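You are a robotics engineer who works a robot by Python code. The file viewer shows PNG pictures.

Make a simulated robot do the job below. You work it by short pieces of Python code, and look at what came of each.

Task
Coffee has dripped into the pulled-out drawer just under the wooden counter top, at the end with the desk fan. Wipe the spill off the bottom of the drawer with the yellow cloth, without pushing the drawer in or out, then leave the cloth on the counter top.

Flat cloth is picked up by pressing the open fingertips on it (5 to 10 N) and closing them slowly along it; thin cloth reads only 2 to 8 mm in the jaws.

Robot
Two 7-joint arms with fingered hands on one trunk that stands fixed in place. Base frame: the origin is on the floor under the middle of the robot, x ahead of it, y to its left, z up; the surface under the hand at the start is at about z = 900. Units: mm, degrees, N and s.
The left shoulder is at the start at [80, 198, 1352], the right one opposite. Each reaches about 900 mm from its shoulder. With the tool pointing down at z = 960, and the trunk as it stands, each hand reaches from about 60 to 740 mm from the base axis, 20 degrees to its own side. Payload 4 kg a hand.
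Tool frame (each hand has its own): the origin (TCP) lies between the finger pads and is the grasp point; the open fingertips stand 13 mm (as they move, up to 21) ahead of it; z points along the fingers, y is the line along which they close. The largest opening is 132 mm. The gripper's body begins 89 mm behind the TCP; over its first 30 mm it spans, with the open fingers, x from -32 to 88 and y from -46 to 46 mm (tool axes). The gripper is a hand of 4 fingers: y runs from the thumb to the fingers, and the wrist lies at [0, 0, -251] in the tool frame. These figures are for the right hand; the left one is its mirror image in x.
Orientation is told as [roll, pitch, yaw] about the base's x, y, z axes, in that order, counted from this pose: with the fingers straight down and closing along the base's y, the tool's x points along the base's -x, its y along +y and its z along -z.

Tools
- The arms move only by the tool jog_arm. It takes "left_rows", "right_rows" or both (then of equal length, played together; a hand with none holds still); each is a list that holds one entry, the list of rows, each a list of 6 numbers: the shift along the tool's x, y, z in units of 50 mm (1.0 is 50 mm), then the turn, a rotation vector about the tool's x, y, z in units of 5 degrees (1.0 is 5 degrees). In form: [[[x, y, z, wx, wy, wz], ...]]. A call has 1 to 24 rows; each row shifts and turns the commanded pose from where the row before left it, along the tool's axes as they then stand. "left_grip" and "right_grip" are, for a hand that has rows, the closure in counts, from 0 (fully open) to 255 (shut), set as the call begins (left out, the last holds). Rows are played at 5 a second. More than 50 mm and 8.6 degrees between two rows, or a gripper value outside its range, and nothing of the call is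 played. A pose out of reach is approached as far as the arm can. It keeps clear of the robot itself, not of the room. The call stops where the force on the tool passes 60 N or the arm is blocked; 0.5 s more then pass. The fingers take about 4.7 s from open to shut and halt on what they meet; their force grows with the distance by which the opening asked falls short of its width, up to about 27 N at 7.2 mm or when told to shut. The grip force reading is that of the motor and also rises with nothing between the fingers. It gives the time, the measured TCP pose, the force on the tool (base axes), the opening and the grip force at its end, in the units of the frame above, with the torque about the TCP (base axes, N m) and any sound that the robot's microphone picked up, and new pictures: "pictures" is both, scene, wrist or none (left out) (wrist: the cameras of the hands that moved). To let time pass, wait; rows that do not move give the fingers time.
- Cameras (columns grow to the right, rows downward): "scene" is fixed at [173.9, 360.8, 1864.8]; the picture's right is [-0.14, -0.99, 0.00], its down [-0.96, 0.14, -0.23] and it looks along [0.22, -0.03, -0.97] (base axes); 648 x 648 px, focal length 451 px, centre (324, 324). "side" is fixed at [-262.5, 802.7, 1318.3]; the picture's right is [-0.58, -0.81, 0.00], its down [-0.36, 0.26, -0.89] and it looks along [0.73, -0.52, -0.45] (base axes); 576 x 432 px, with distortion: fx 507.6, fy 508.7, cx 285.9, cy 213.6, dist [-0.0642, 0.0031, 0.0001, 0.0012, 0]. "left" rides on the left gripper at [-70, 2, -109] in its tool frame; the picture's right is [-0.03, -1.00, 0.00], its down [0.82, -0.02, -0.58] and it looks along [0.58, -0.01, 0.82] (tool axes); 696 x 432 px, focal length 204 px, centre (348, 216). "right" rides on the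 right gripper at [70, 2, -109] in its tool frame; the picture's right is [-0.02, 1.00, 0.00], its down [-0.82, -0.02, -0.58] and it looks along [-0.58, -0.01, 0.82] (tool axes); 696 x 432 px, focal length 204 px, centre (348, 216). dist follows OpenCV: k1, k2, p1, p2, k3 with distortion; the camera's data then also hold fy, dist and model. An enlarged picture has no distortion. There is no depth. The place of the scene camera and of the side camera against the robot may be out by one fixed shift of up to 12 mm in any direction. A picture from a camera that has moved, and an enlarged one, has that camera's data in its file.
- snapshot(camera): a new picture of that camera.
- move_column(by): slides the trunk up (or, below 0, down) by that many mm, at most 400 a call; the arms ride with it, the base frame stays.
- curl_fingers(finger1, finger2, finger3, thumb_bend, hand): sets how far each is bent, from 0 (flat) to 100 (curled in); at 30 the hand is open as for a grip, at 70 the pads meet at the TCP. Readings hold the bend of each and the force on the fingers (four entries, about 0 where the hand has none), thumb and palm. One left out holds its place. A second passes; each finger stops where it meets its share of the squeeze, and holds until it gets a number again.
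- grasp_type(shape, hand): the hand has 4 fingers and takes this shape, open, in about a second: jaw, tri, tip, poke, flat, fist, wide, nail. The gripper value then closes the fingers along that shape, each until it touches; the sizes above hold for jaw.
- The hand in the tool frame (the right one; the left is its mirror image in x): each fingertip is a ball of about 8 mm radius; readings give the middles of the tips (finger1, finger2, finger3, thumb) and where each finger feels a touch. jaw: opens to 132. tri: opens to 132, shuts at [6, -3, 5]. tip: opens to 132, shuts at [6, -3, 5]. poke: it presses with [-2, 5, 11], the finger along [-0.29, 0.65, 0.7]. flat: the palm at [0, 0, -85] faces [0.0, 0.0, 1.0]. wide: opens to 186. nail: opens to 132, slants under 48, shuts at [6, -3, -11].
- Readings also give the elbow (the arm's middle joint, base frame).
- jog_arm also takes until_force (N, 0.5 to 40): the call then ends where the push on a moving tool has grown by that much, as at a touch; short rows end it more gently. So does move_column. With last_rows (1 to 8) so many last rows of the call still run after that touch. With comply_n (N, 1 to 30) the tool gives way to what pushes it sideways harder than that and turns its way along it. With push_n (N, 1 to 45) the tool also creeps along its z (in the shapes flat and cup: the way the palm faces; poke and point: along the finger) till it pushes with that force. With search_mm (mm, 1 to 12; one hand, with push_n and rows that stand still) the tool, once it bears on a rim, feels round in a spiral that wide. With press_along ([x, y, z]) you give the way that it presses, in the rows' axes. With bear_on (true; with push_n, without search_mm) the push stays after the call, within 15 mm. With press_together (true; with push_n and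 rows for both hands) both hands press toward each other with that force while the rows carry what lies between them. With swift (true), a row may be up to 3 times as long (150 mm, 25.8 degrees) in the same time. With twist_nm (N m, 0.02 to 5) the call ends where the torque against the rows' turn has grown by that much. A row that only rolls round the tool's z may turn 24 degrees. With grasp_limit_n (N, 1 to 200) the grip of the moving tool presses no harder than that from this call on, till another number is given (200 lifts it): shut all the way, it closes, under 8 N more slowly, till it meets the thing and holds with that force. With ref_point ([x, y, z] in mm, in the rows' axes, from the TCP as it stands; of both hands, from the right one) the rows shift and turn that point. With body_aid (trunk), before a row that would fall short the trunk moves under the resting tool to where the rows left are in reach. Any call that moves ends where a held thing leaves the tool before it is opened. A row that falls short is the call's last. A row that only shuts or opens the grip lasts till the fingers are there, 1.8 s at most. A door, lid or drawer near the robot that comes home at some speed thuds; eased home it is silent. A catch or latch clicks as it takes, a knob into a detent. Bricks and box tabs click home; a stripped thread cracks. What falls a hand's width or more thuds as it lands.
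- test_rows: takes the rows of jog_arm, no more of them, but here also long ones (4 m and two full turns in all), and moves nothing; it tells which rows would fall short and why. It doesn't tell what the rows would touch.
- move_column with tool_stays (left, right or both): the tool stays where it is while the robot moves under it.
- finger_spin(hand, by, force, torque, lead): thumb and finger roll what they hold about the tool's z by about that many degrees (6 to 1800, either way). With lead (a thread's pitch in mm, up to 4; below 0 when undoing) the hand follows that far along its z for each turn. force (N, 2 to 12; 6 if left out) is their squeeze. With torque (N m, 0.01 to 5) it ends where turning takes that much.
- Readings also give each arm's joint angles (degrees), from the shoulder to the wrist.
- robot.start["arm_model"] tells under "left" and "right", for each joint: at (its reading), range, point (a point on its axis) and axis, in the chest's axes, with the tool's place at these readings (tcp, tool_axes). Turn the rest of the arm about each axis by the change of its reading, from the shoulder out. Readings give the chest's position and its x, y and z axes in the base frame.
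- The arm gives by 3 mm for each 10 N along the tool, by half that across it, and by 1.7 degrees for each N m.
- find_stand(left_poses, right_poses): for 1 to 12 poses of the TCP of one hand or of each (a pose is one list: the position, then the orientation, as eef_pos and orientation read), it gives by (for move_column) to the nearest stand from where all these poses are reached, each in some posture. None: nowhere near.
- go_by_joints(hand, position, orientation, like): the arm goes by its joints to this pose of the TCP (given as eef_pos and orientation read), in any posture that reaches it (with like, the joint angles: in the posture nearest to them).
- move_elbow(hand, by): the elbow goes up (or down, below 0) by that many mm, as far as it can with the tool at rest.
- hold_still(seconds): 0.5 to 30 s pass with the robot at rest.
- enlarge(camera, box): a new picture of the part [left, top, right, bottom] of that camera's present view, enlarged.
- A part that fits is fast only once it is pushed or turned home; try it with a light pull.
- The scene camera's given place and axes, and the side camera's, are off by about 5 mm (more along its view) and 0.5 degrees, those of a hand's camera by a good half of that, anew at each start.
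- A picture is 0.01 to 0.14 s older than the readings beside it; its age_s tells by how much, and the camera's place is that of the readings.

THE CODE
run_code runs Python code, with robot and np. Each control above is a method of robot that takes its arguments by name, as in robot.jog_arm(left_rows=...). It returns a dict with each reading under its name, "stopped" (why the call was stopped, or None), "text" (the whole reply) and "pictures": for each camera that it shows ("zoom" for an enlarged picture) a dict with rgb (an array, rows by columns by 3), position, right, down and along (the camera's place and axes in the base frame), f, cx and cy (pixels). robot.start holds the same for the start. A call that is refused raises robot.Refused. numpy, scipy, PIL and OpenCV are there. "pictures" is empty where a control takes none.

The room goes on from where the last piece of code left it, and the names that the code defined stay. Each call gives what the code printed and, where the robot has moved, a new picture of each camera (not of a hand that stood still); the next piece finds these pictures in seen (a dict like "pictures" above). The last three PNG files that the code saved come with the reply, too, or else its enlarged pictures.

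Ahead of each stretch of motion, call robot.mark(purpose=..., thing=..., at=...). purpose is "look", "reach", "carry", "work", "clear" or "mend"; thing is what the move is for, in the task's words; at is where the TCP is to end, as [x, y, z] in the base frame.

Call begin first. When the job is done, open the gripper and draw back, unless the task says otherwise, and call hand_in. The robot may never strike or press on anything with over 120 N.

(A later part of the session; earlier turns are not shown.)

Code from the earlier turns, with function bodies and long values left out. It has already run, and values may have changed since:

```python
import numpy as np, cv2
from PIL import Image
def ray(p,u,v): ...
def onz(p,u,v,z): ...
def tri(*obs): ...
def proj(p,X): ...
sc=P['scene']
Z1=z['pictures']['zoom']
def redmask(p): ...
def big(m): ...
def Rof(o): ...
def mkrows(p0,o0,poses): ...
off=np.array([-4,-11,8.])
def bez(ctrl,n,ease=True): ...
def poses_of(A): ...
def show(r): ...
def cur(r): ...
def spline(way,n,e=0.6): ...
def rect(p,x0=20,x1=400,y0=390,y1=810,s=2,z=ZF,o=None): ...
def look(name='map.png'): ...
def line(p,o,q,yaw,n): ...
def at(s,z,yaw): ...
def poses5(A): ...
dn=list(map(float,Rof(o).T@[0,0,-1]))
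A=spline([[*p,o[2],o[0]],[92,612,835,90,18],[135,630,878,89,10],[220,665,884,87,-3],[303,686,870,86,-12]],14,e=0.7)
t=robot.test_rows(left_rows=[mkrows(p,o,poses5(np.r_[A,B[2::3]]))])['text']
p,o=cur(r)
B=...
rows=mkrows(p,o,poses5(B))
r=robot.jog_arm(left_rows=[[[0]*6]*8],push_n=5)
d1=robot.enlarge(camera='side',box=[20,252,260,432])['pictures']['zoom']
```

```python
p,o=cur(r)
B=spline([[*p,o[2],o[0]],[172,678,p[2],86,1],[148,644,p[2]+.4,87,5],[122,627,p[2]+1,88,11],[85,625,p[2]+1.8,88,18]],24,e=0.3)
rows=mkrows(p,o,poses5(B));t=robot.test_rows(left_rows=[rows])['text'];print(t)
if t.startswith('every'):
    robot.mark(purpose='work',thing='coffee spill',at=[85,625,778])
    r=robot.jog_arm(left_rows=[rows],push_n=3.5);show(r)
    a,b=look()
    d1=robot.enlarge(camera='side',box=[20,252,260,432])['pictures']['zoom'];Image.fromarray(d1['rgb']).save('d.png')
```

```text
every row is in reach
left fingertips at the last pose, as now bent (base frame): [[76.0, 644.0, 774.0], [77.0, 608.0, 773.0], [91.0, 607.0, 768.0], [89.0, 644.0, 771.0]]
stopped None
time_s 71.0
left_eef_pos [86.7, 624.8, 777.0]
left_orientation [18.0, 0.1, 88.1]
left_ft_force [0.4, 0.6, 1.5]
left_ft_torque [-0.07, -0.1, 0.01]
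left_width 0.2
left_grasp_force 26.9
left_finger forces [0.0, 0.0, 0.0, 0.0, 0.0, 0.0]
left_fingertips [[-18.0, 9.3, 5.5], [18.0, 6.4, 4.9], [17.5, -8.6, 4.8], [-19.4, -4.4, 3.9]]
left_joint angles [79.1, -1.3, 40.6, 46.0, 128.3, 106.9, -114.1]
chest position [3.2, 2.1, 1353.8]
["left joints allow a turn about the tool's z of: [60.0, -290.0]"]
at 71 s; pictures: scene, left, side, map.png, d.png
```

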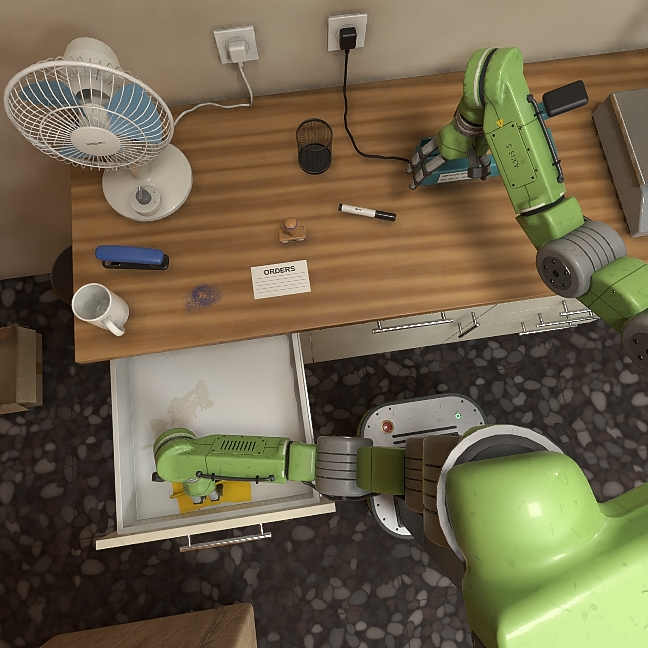

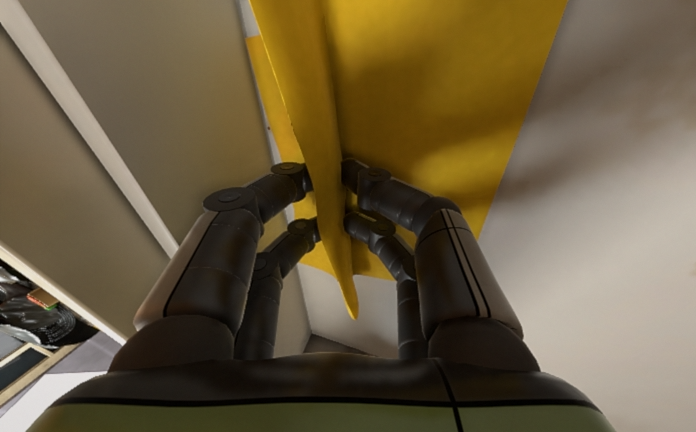

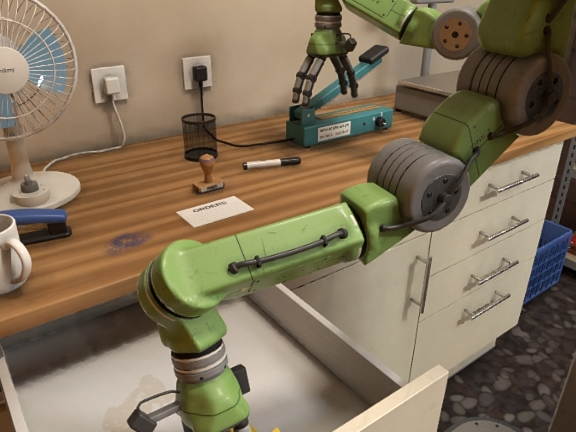

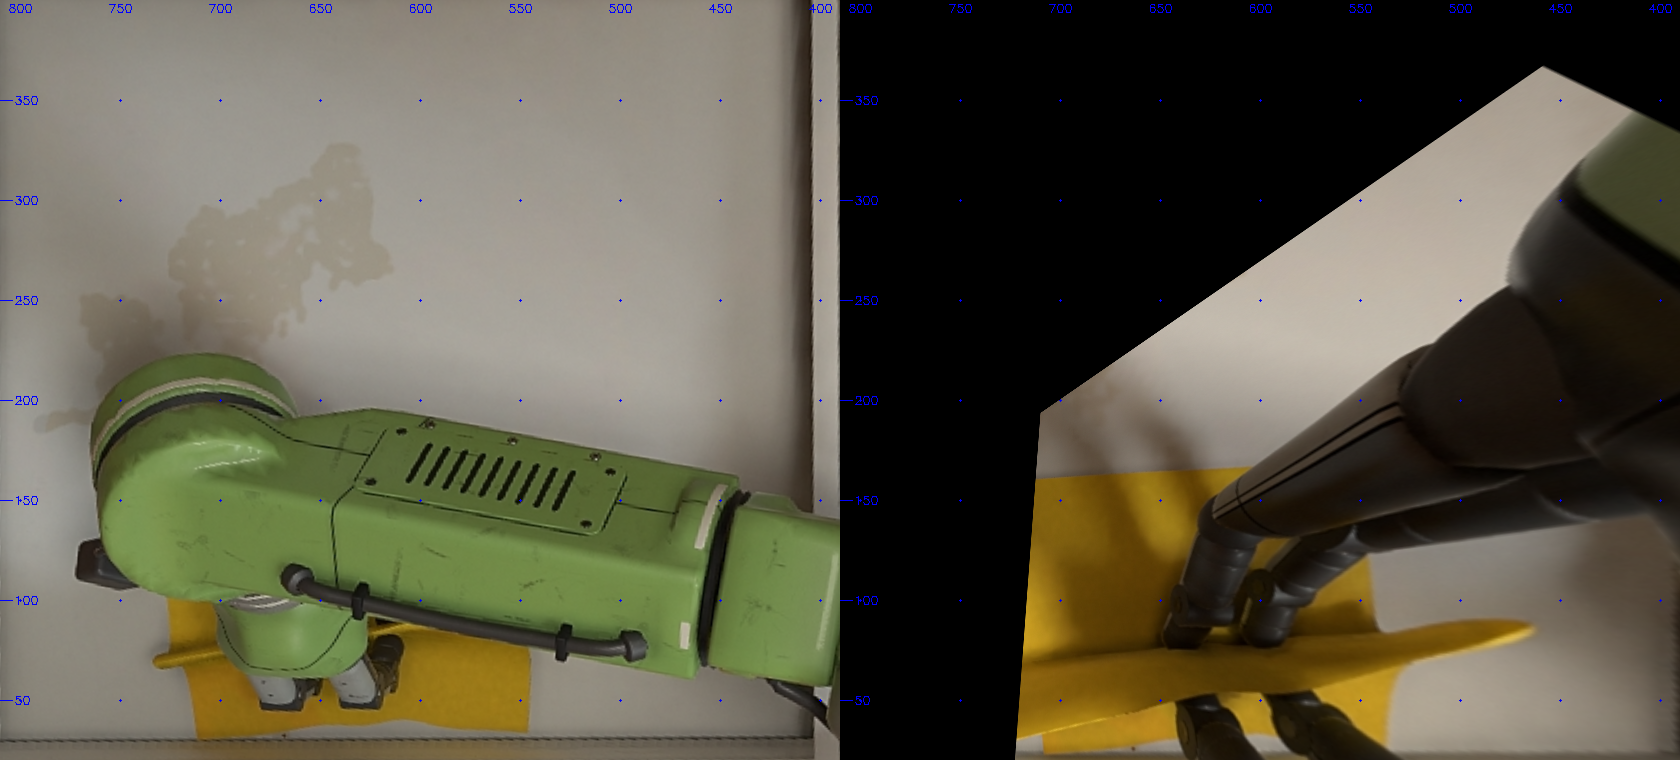

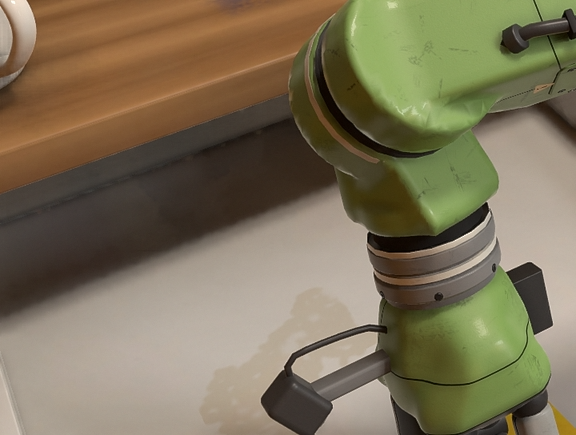

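```python
p,o=cur(r)
z0=p[2]
B=np.array([[84,625,z0,88,18.5],[81.5,625,z0,88,19],[80,624.5,z0,88,19],[79.5,623,z0,88,19],[79.5,621,z0,88,19],[80,619,z0,88,19],[81,617,z0,88,19]])
B=np.r_[B,spline([B[-1],[110,613,z0-.7,87,13],[165,610,z0-1.8,84,0]],17,e=0.4)]
rows=mkrows(p,o,poses5(B));t=robot.test_rows(left_rows=[rows])['text'];print(t)
if t.startswith('every'):
    robot.mark(purpose='work',thing='coffee spill',at=[165,610,776])
    r=robot.jog_arm(left_rows=[rows],push_n=4);show(r)
    a,b=look()
    d1=robot.enlarge(camera='scene',box=[120,400,280,560])['pictures']['zoom'];Image.fromarray(d1['rgb']).save('d.png')
```

```text
every row is in reach
left fingertips at the last pose, as now bent (base frame): [[157.0, 629.0, 770.0], [155.0, 593.0, 770.0], [170.0, 591.0, 770.0], [170.0, 629.0, 771.0]]
stopped None
time_s 76.5
left_eef_pos [164.0, 610.4, 775.7]
left_orientation [0.5, -0.1, 83.6]
left_ft_force [-0.3, -0.8, 5.0]
left_ft_torque [-0.06, 0.06, 0.01]
left_width 0.2
left_grasp_force 26.6
left_finger forces [0.0, 0.0, 0.0, 0.0, 0.1, 0.0]
left_fingertips [[-18.0, 9.3, 5.5], [18.0, 6.4, 4.9], [17.5, -8.6, 4.8], [-19.4, -4.4, 3.9]]
left_joint angles [78.7, -4.9, 41.8, 51.2, 145.8, 106.6, -119.0]
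chest position [2.0, 1.7, 1354.4]
["left joints allow a turn about the tool's z of: [50.0, -290.0]"]
at 76 s; pictures: scene, left, side, map.png, d.png
```

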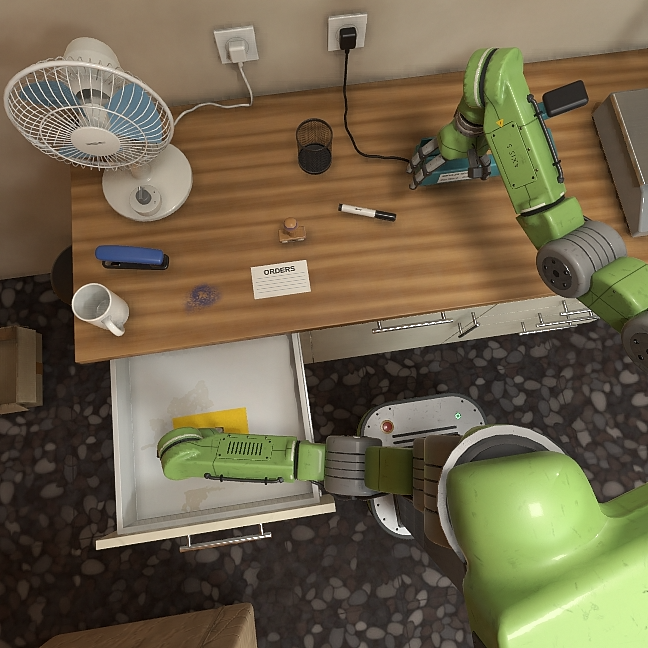

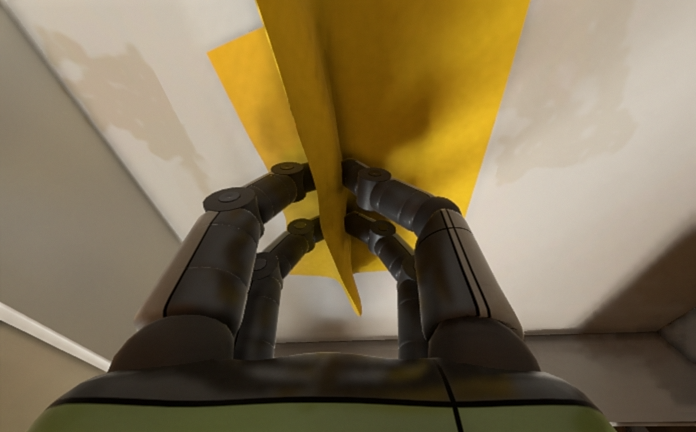

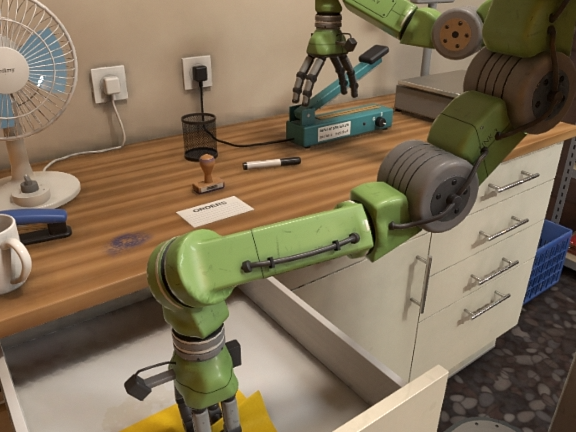

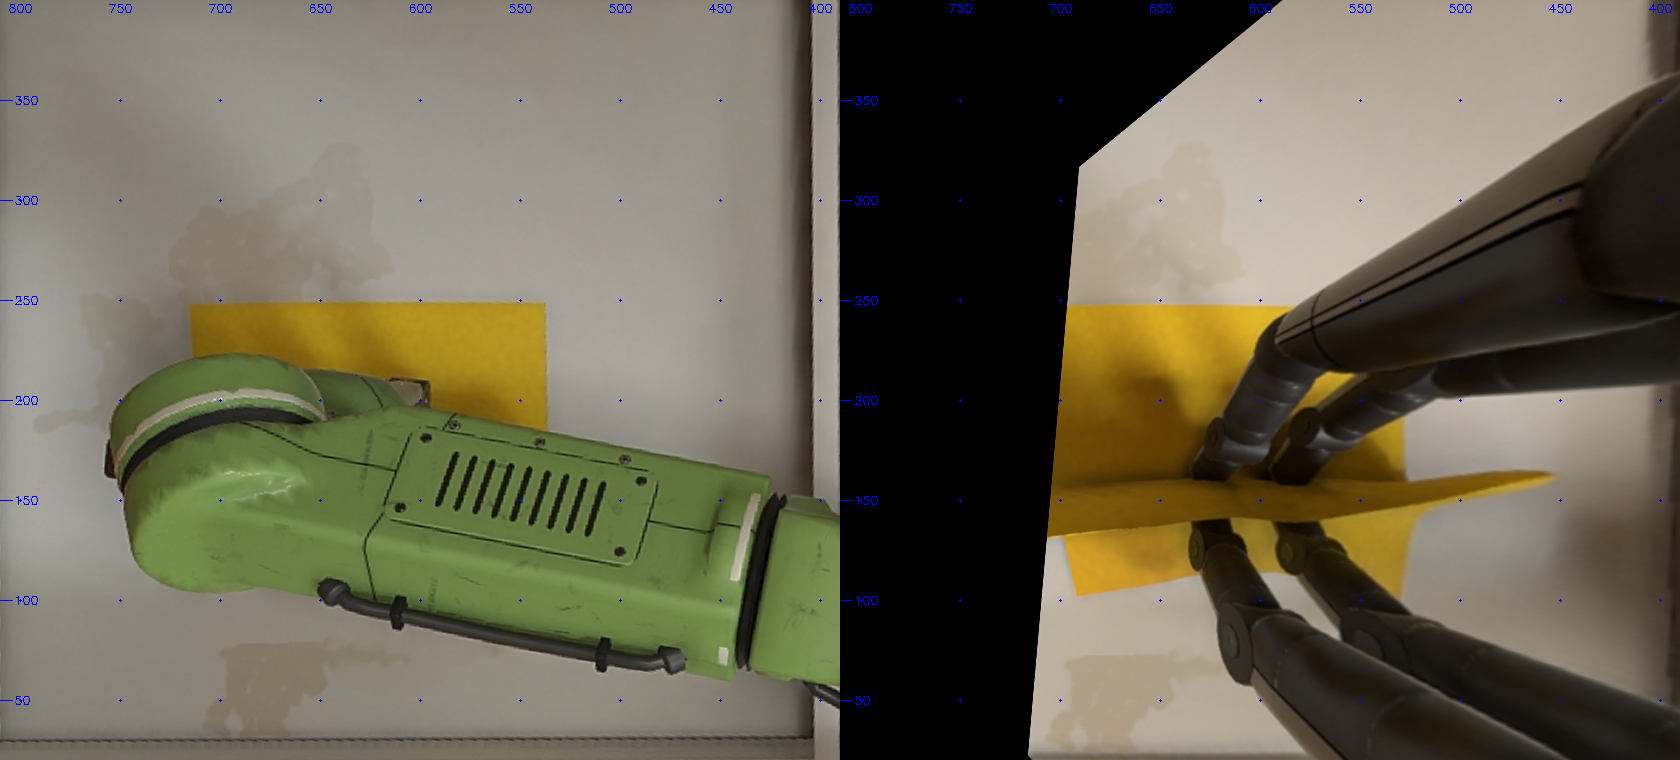

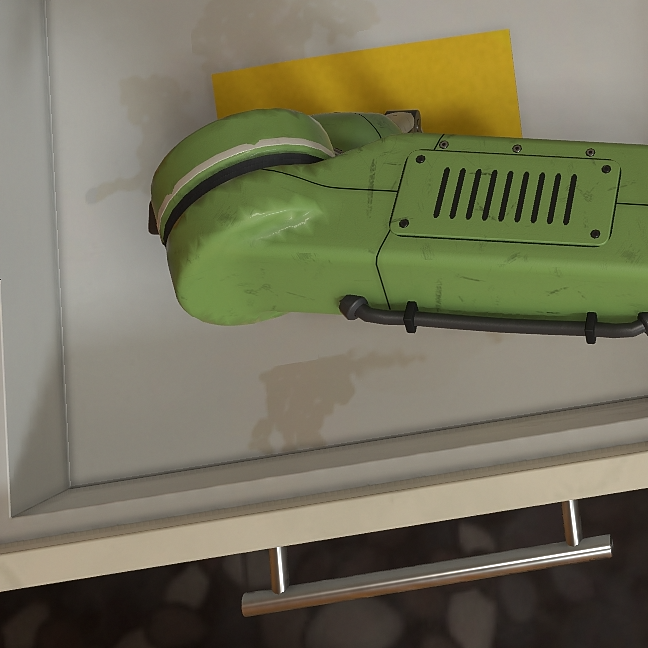

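```python
p,o=cur(r)
A=spline([[*p,o[2]],[172,603,860,80],[215,565,965,67],[290,510,1018,54],[395,420,1024,41],[468,290,1022,26],[495,170,1016,10]],22,e=0.6)
print(A)
rows=mkrows(p,o,poses_of(A));print(np.linalg.norm(np.array(rows)[:,:3],axis=1).max()*50)
t=robot.test_rows(left_rows=[rows])['text'];print(t)
if t.startswith('every'):
    robot.mark(purpose='carry',thing='yellow cloth',at=[492,108,916])
    r=robot.jog_arm(left_rows=[rows]);show(r)
    a=robot.enlarge(camera='scene',box=[80,300,350,570])['pictures']['zoom']
    d1=robot.enlarge(camera='side',box=[0,216,288,432])
    d2=robot.enlarge(camera='side',box=[220,50,420,200])
```

```text
[[ 164.9  609.7  791.4   83.1]
 [ 166.2  608.5  812.    82.5]
 [ 168.6  606.3  836.8   81.4]
 [ 173.   602.1  865.2   79.6]
 [ 180.6  594.7  896.1   76.8]
 [ 192.7  583.6  927.9   72.8]
 [ 210.1  568.9  958.4   68.2]
 [ 233.8  550.7  985.2   63.1]
 [ 262.9  529.6 1006.1   58. ]
 [ 295.4  506.1 1019.6   53.3]
 [ 329.2  480.7 1025.3   49. ]
 [ 362.1  453.2 1025.8   45.1]
 [ 392.2  423.2 1024.2   41.4]
 [ 417.9  390.7 1023.1   37.6]
 [ 439.   356.8 1022.8   33.8]
 [ 455.6  322.6 1022.6   29.9]
 [ 468.2  289.5 1022.    25.9]
 [ 477.2  258.5 1020.9   22. ]
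 [ 483.8  230.4 1019.6   18.3]
 [ 488.6  205.8 1018.2   14.9]
 [ 492.3  185.5 1017.    12.1]
 [ 495.   170.  1016.    10. ]]
42.897862141646605
every row is in reach
left fingertips at the last pose, as now bent (base frame): [[511.0, 183.0, 1011.0], [476.0, 175.0, 1011.0], [478.0, 160.0, 1011.0], [514.0, 171.0, 1012.0]]
stopped None
time_s 81.5
left_eef_pos [496.3, 173.2, 1015.8]
left_orientation [0.0, -0.2, 10.4]
left_ft_force [-0.3, -0.2, -0.5]
left_ft_torque [0.01, -0.01, 0.04]
left_width 0.2
left_grasp_force 26.7
left_finger forces [0.0, 0.1, 0.1, 0.0, 0.0, 0.1]
left_fingertips [[-18.0, 9.3, 5.5], [18.0, 6.4, 4.9], [17.5, -8.6, 4.8], [-18.6, -4.7, 3.5]]
left_joint angles [-3.7, -16.4, 85.1, 47.3, 113.0, 155.8, -142.8]
chest position [4.0, 1.1, 1354.8]
["left joints allow a turn about the tool's z of: [30.0, -320.0]"]
at 82 s; pictures: scene, left, side, 111_zoom.png, 112_zoom.png, 113_zoom.png
```

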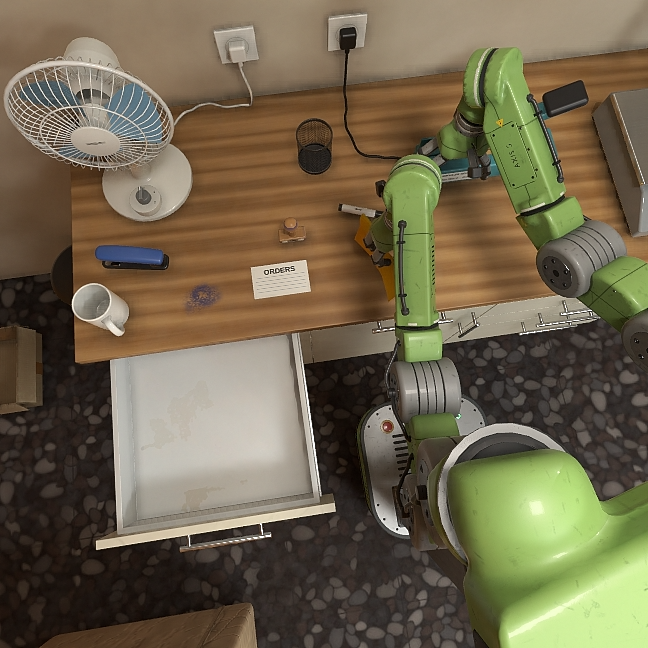

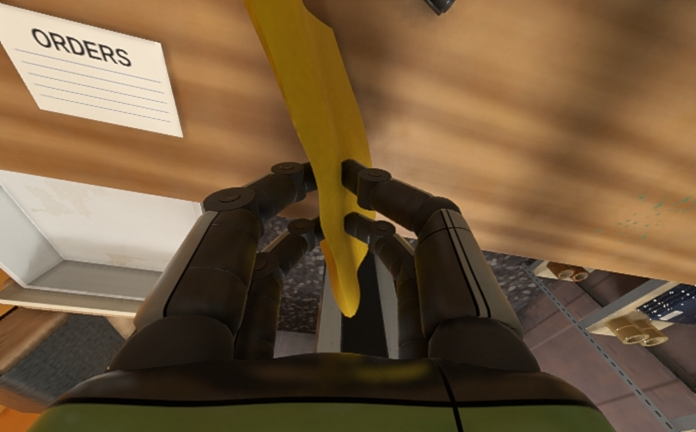

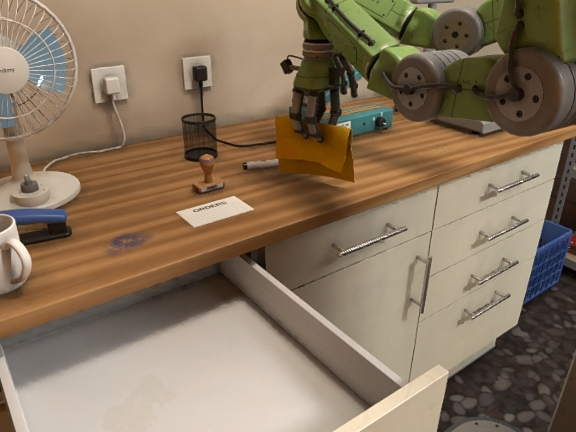

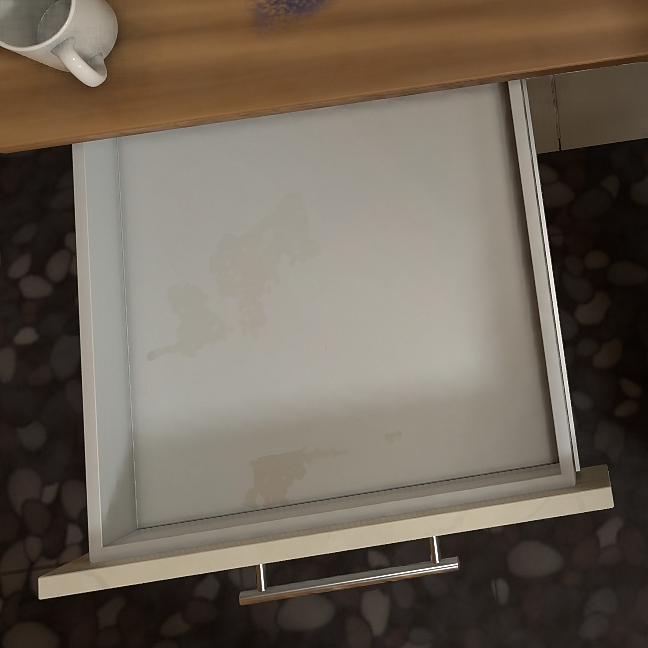

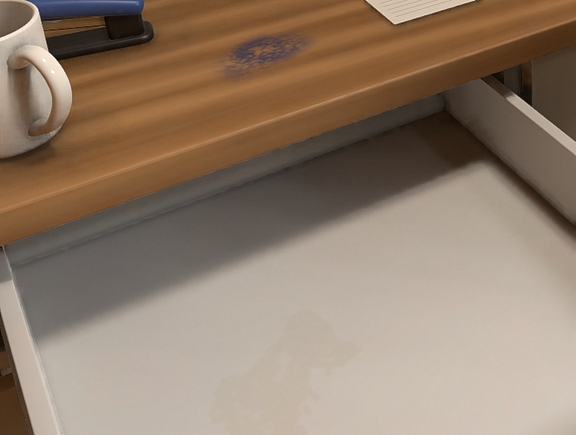

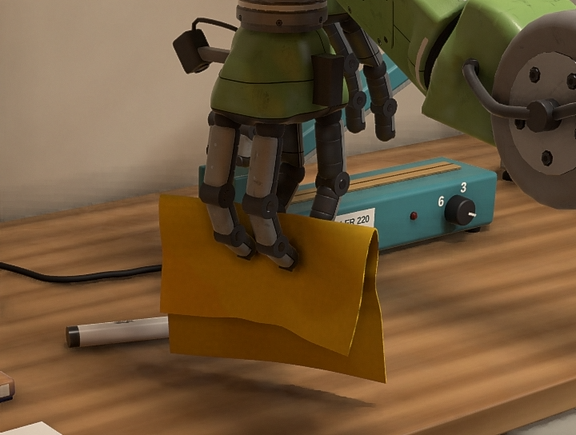

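```python
p,o=cur(r)
for ymin in (84,92,100,110):
    A=spline([[*p,o[2]],[494,ymin+30,1013,2],[493,ymin,995,-2],[493,ymin+10,958,-3],[493,ymin+18,920,-3]],13,e=0.5)
    rows=mkrows(p,o,poses_of(A));t=robot.test_rows(left_rows=[rows])['text'];print(ymin,t)
    if t.startswith('every'): break
print(A)
if t.startswith('every'):
    robot.mark(purpose='carry',thing='yellow cloth',at=[493,ymin+18,916])
    r=robot.jog_arm(left_rows=[rows]);show(r)
    r=robot.jog_arm(left_rows=[[[0]*6]*4],push_n=3);show(r)
    a=robot.enlarge(camera='scene',box=[80,300,350,570])['pictures']['zoom']
    d2=robot.enlarge(camera='side',box=[200,80,440,260])
```

```text
84 every row is in reach
left fingertips at the last pose, as now bent (base frame): [[510.0, 108.0, 915.0], [474.0, 108.0, 915.0], [473.0, 93.0, 915.0], [509.0, 95.0, 916.0]]
[[ 496.   165.6 1016.3    9.2]
 [ 495.6  155.4 1016.9    7.7]
 [ 495.1  143.  1016.9    5.9]
 [ 494.5  128.5 1015.8    3.9]
 [ 493.9  111.8 1012.4    1.7]
 [ 493.4   94.8 1005.8   -0.4]
 [ 493.    84.1  995.3   -2. ]
 [ 492.9   84.6  980.9   -2.8]
 [ 493.    91.   965.1   -3. ]
 [ 493.    96.6  950.4   -3. ]
 [ 493.    99.5  937.9   -3. ]
 [ 493.   101.1  927.7   -3. ]
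 [ 493.   102.   920.    -3. ]]
stopped None
time_s 84.8
left_eef_pos [492.1, 100.7, 919.1]
left_orientation [-0.4, 0.1, -3.1]
left_ft_force [-0.8, -0.3, -0.5]
left_ft_torque [-0.02, 0.0, 0.04]
left_width 0.2
left_grasp_force 27.1
left_finger forces [0.1, 0.0, 0.0, 0.0, 0.0, 0.0]
left_fingertips [[-18.0, 9.3, 5.5], [18.0, 6.4, 4.9], [17.5, -8.6, 4.8], [-18.6, -4.7, 3.5]]
left_joint angles [-13.3, -13.1, 66.0, 53.8, 129.6, 135.6, -130.4]
chest position [4.5, 1.0, 1355.2]
["left joints allow a turn about the tool's z of: [50.0, -320.0]"]
stopped None
time_s 86.1
left_eef_pos [492.8, 99.7, 914.7]
left_orientation [0.0, -0.1, -3.0]
left_ft_force [0.2, 0.0, 1.7]
left_ft_torque [-0.01, -0.01, 0.06]
left_width 0.2
left_grasp_force 27.9
left_finger forces [0.0, 0.0, 0.0, 0.1, 0.0, 0.0]
left_fingertips [[-18.0, 9.3, 5.5], [18.0, 6.4, 4.9], [17.5, -8.6, 4.8], [-18.6, -4.7, 3.5]]
left_joint angles [-13.6, -12.8, 65.2, 53.9, 129.7, 134.7, -129.6]
chest position [4.2, 0.9, 1355.2]
["left joints allow a turn about the tool's z of: [50.0, -320.0]"]
at 86 s; pictures: scene, left, side, 118_zoom.png, 119_zoom.png
```

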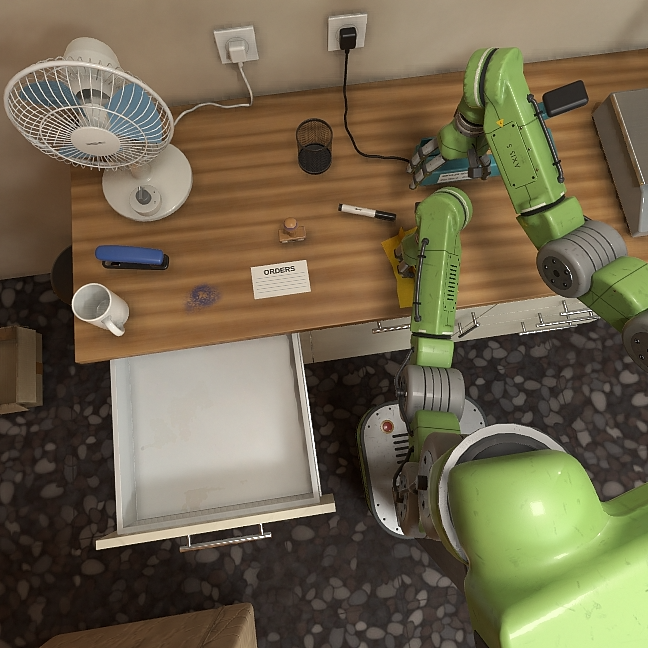

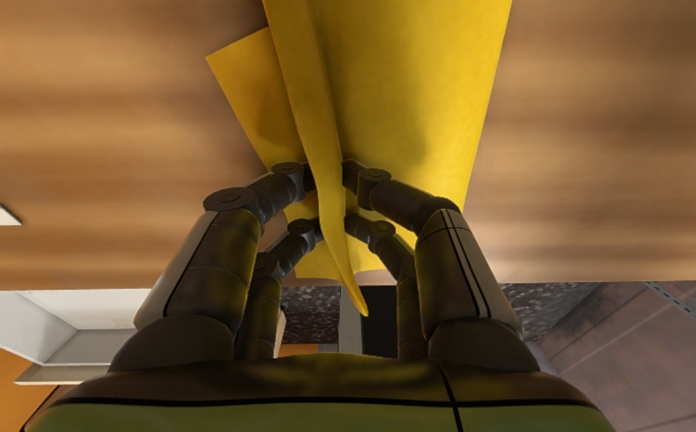

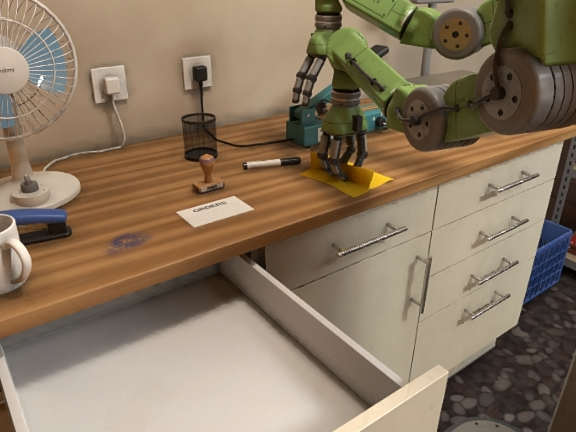

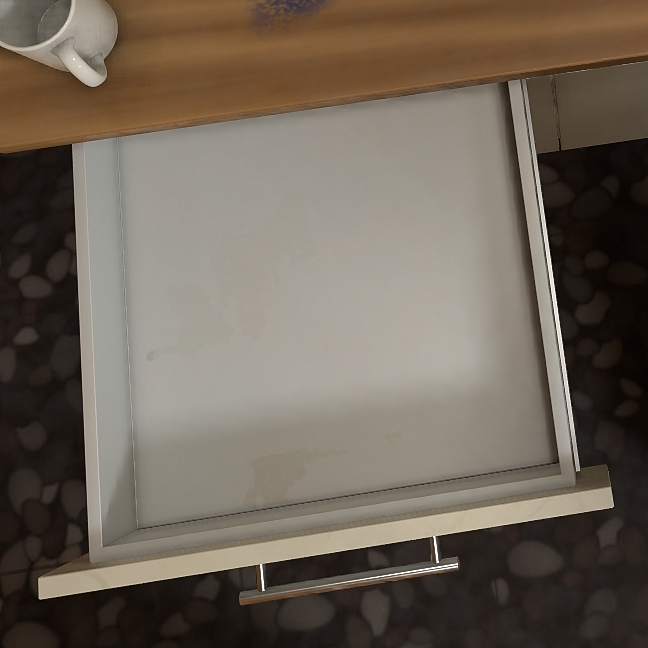

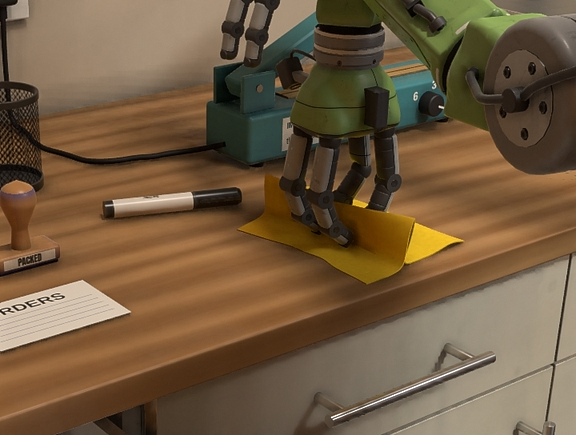

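```python
robot.mark(purpose='clear',thing='yellow cloth',at=[500,190,1012])
r=robot.jog_arm(left_rows=[[[0]*6]*10],left_grip=65,push_n=3);show(r)
if r['left_width']>85:
    p,o=cur(r)
    A=bez([[*p,o[2]],[p[0],p[1],980,o[2]],[496,125,1010,0],[502,190,1012,3]],8)
    rows=mkrows(p,o,poses_of(A));t=robot.test_rows(left_rows=[rows])['text'];print(t)
d2=robot.enlarge(camera='side',box=[200,80,440,260])
```

```text
stopped None
time_s 89.2
left_eef_pos [492.2, 99.0, 914.4]
left_orientation [0.1, 0.0, -3.1]
left_ft_force [0.3, -0.7, 3.9]
left_ft_torque [-0.04, 0.01, 0.0]
left_width 38.5
left_grasp_force 1.2
left_finger forces [0.1, 0.1, 0.1, 0.0, 0.1, 0.0]
left_fingertips [[-16.7, 25.6, 5.2], [17.8, 24.6, 5.5], [18.2, -24.0, 5.6], [-18.4, -29.0, 5.1]]
left_joint angles [-13.6, -12.7, 64.9, 53.9, 130.0, 134.5, -129.5]
chest position [3.6, 1.0, 1355.8]
["left joints allow a turn about the tool's z of: [50.0, -320.0]"]
at 89 s; pictures: scene, left, side, 122_zoom.png
```

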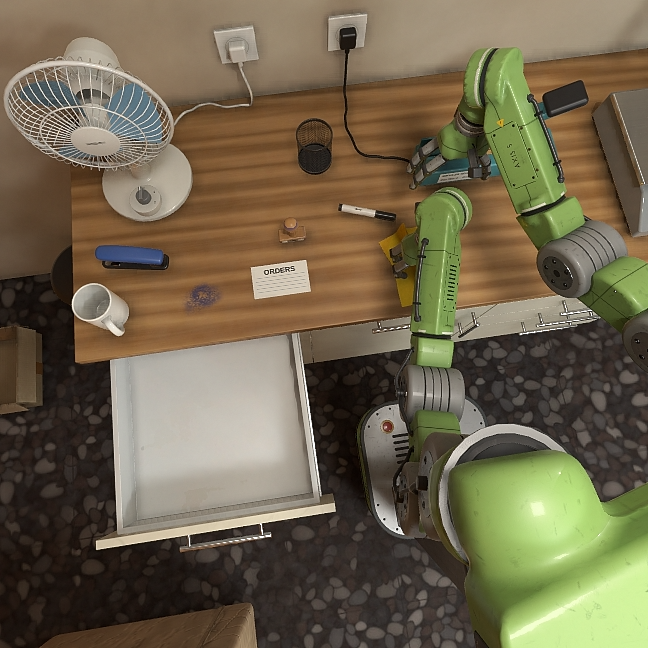

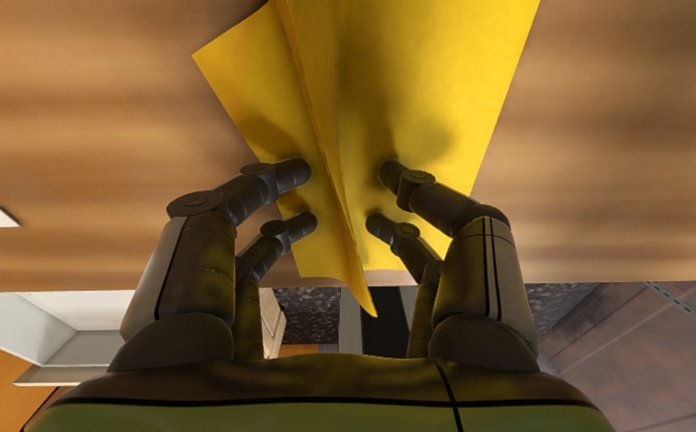

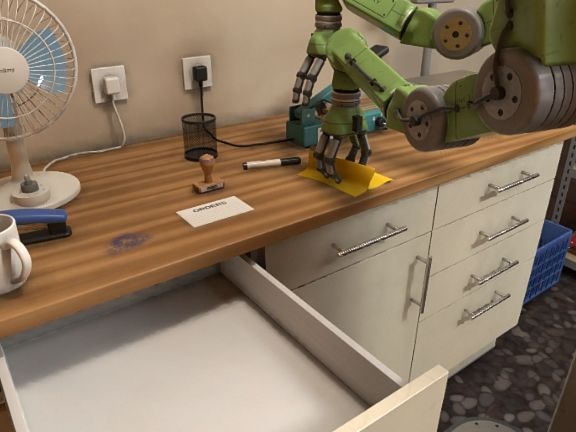

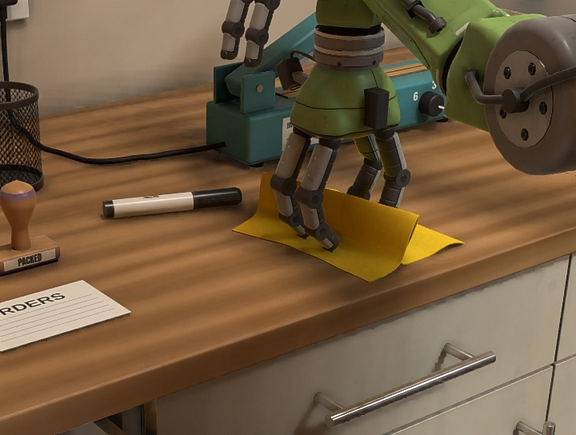

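```python
p,o=cur(r)
A=np.r_[[[p[0],p[1],p[2]+dz,o[2]] for dz in (3,7,13,21,32,46,62)],[[493,103,993,-2],[495,116,1006,-1],[498,137,1012,1],[501,158,1014,3],[503,172,1014,4]]]
rows=mkrows(p,o,poses_of(A));t=robot.test_rows(left_rows=[rows])['text'];print(t)
if t.startswith('every'):
    robot.mark(purpose='clear',thing='yellow cloth',at=[503,172,1014])
    r=robot.jog_arm(left_rows=[rows],left_grip=0);show(r)
    a=robot.enlarge(camera='scene',box=[80,300,350,570])['pictures']['zoom']
    d2=robot.enlarge(camera='side',box=[200,80,440,260])
```

```text
every row is in reach
left fingertips at the last pose, as now bent (base frame): [[519.0, 200.0, 1008.0], [483.0, 196.0, 1008.0], [487.0, 148.0, 1008.0], [523.0, 146.0, 1008.0]]
stopped None
time_s 92.1
left_eef_pos [502.5, 176.8, 1011.7]
left_orientation [-0.2, 0.0, 3.9]
left_ft_force [0.3, -0.4, 0.5]
left_ft_torque [0.01, 0.03, -0.05]
left_width 131.6
left_grasp_force 0.0
left_finger forces [0.0, 0.0, 0.0, 0.0, 0.0, 0.0]
left_fingertips [[-17.9, 74.1, 4.9], [17.9, 74.7, 6.2], [19.1, -74.3, 6.0], [-17.6, -73.9, 4.6]]
left_joint angles [-3.0, -15.0, 86.0, 43.0, 117.5, 150.9, -145.7]
chest position [3.2, 1.0, 1355.5]
["left joints allow a turn about the tool's z of: [30.0, -330.0]"]
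at 92 s; pictures: scene, left, side, 126_zoom.png, 127_zoom.png
```

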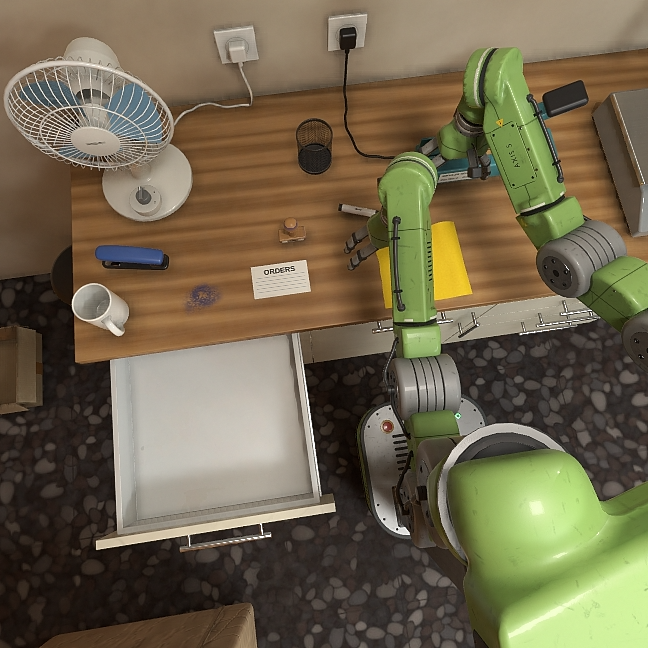

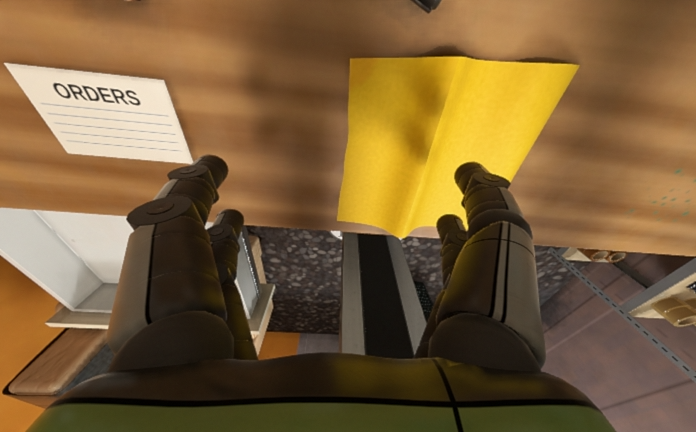

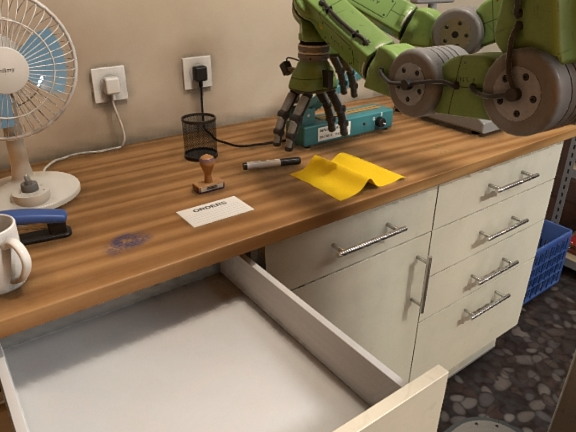

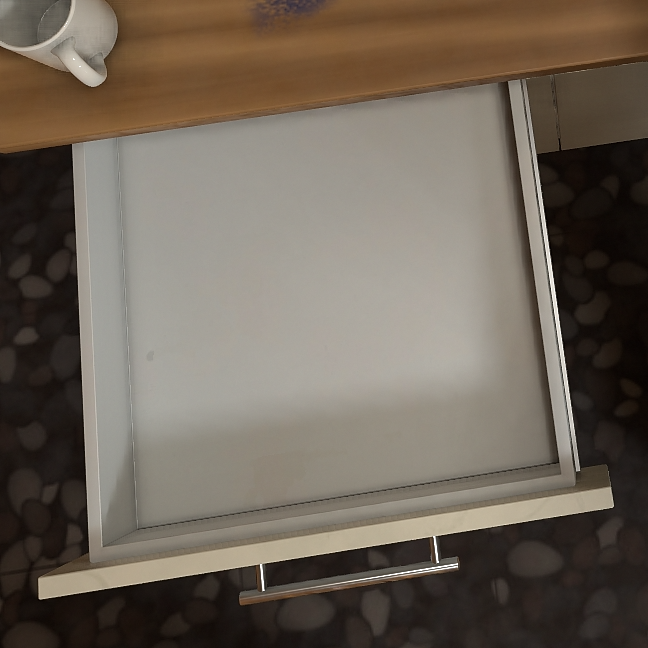

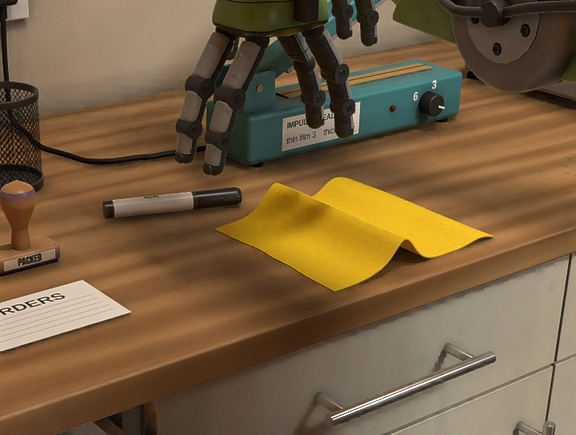

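```python
r=robot.hold_still(seconds=4)
a=robot.enlarge(camera='scene',box=[80,300,350,570])['pictures']['zoom']
c=robot.enlarge(camera='scene',box=[105,415,213,523])['pictures']['zoom']
g0=cv2.GaussianBlur(Z1['rgb'].astype('f4'),(0,0),1);g1=cv2.GaussianBlur(a['rgb'].astype('f4'),(0,0),1)
d=g1-g0;d-=np.median(d[150:450,150:480],axis=(0,1))
Image.fromarray(np.hstack([a['rgb'],np.clip(128+5*d,0,255).astype('u1'),c['rgb']])).save('f.png')
print('drawer front shift px',cv2.phaseCorrelate(g0[450:620,30:620].mean(2),g1[450:620,30:620].mean(2)))
d2=robot.enlarge(camera='side',box=[200,80,440,260])['pictures']['zoom'];Image.fromarray(d2['rgb']).save('d.png')
l=robot.snapshot(camera='left')['pictures']['left'];Image.fromarray(l['rgb']).save('l.png')
print([onz(l,*q,901) for q in [(350,58),(579,65),(337,221)]],onz(sc,472,293,894)+off)
```

```text
drawer front shift px ((0.014502066016802928, 0.012288569731651933), 0.9927425368980125)
[array([582. , 179.2, 901. ]), array([595.5, -17.9, 901. ]), array([408.8, 179.7, 901. ])] [415.2 -21.7 902. ]
at 96 s; pictures: scene, side, f.png, d.png, l.png
```

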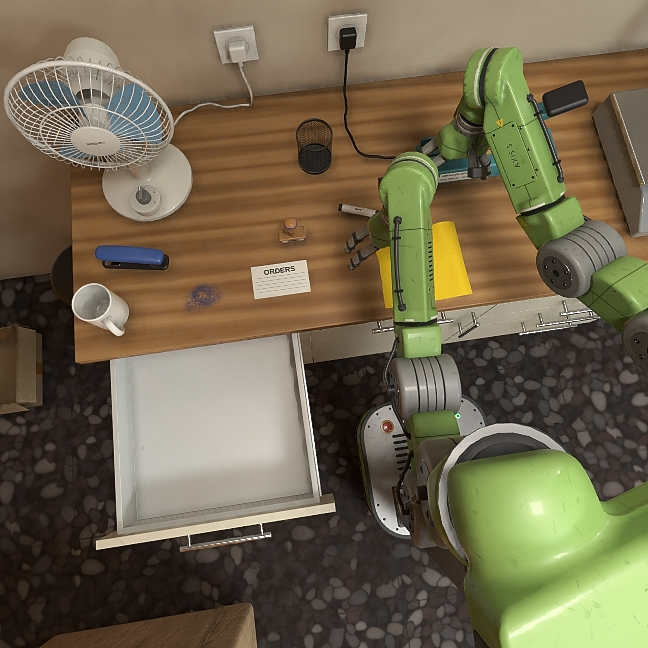

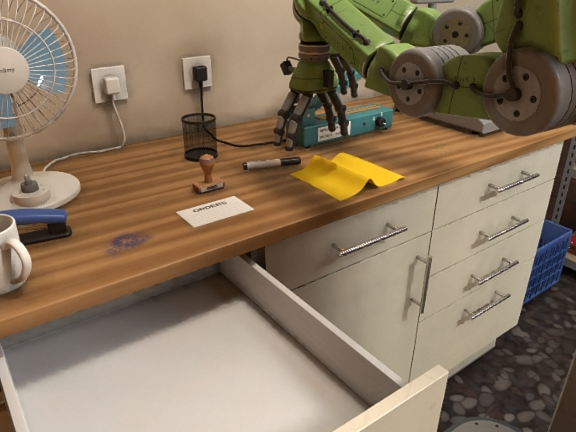

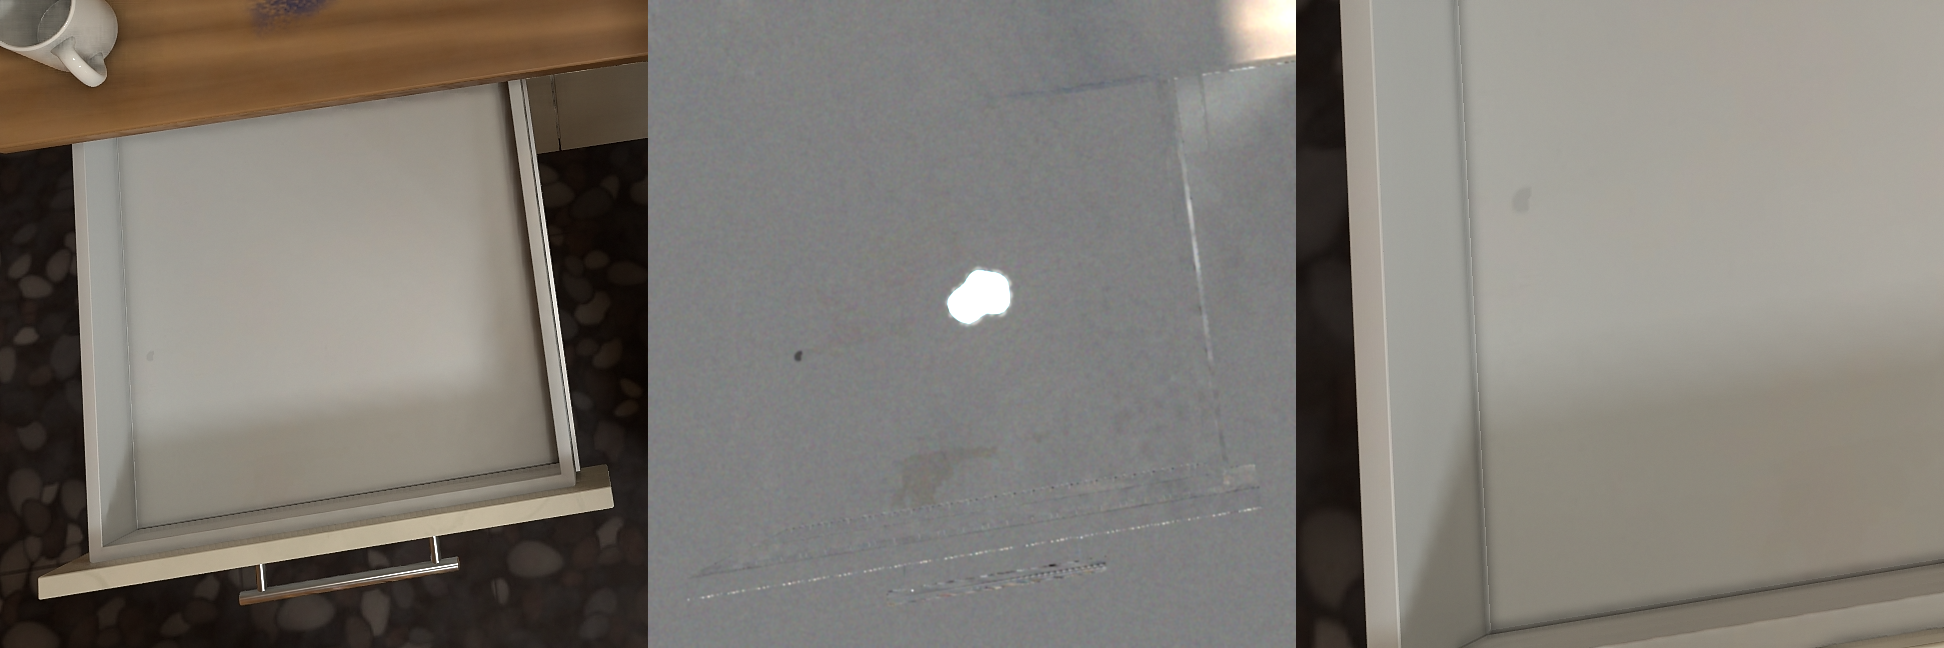

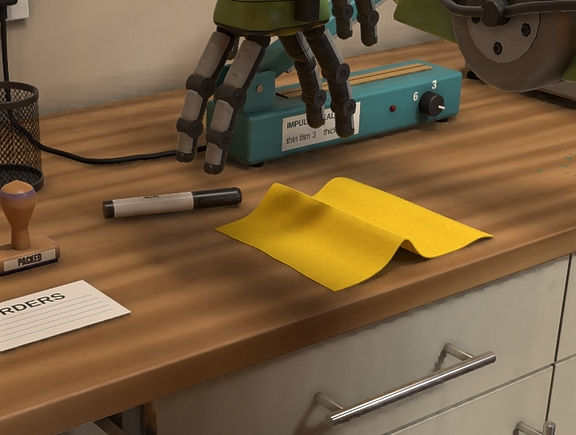

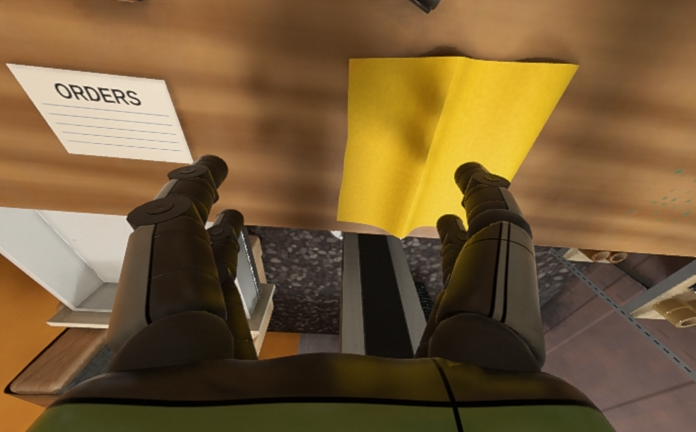

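Request:
hand_in()

```text
Handed in.
```

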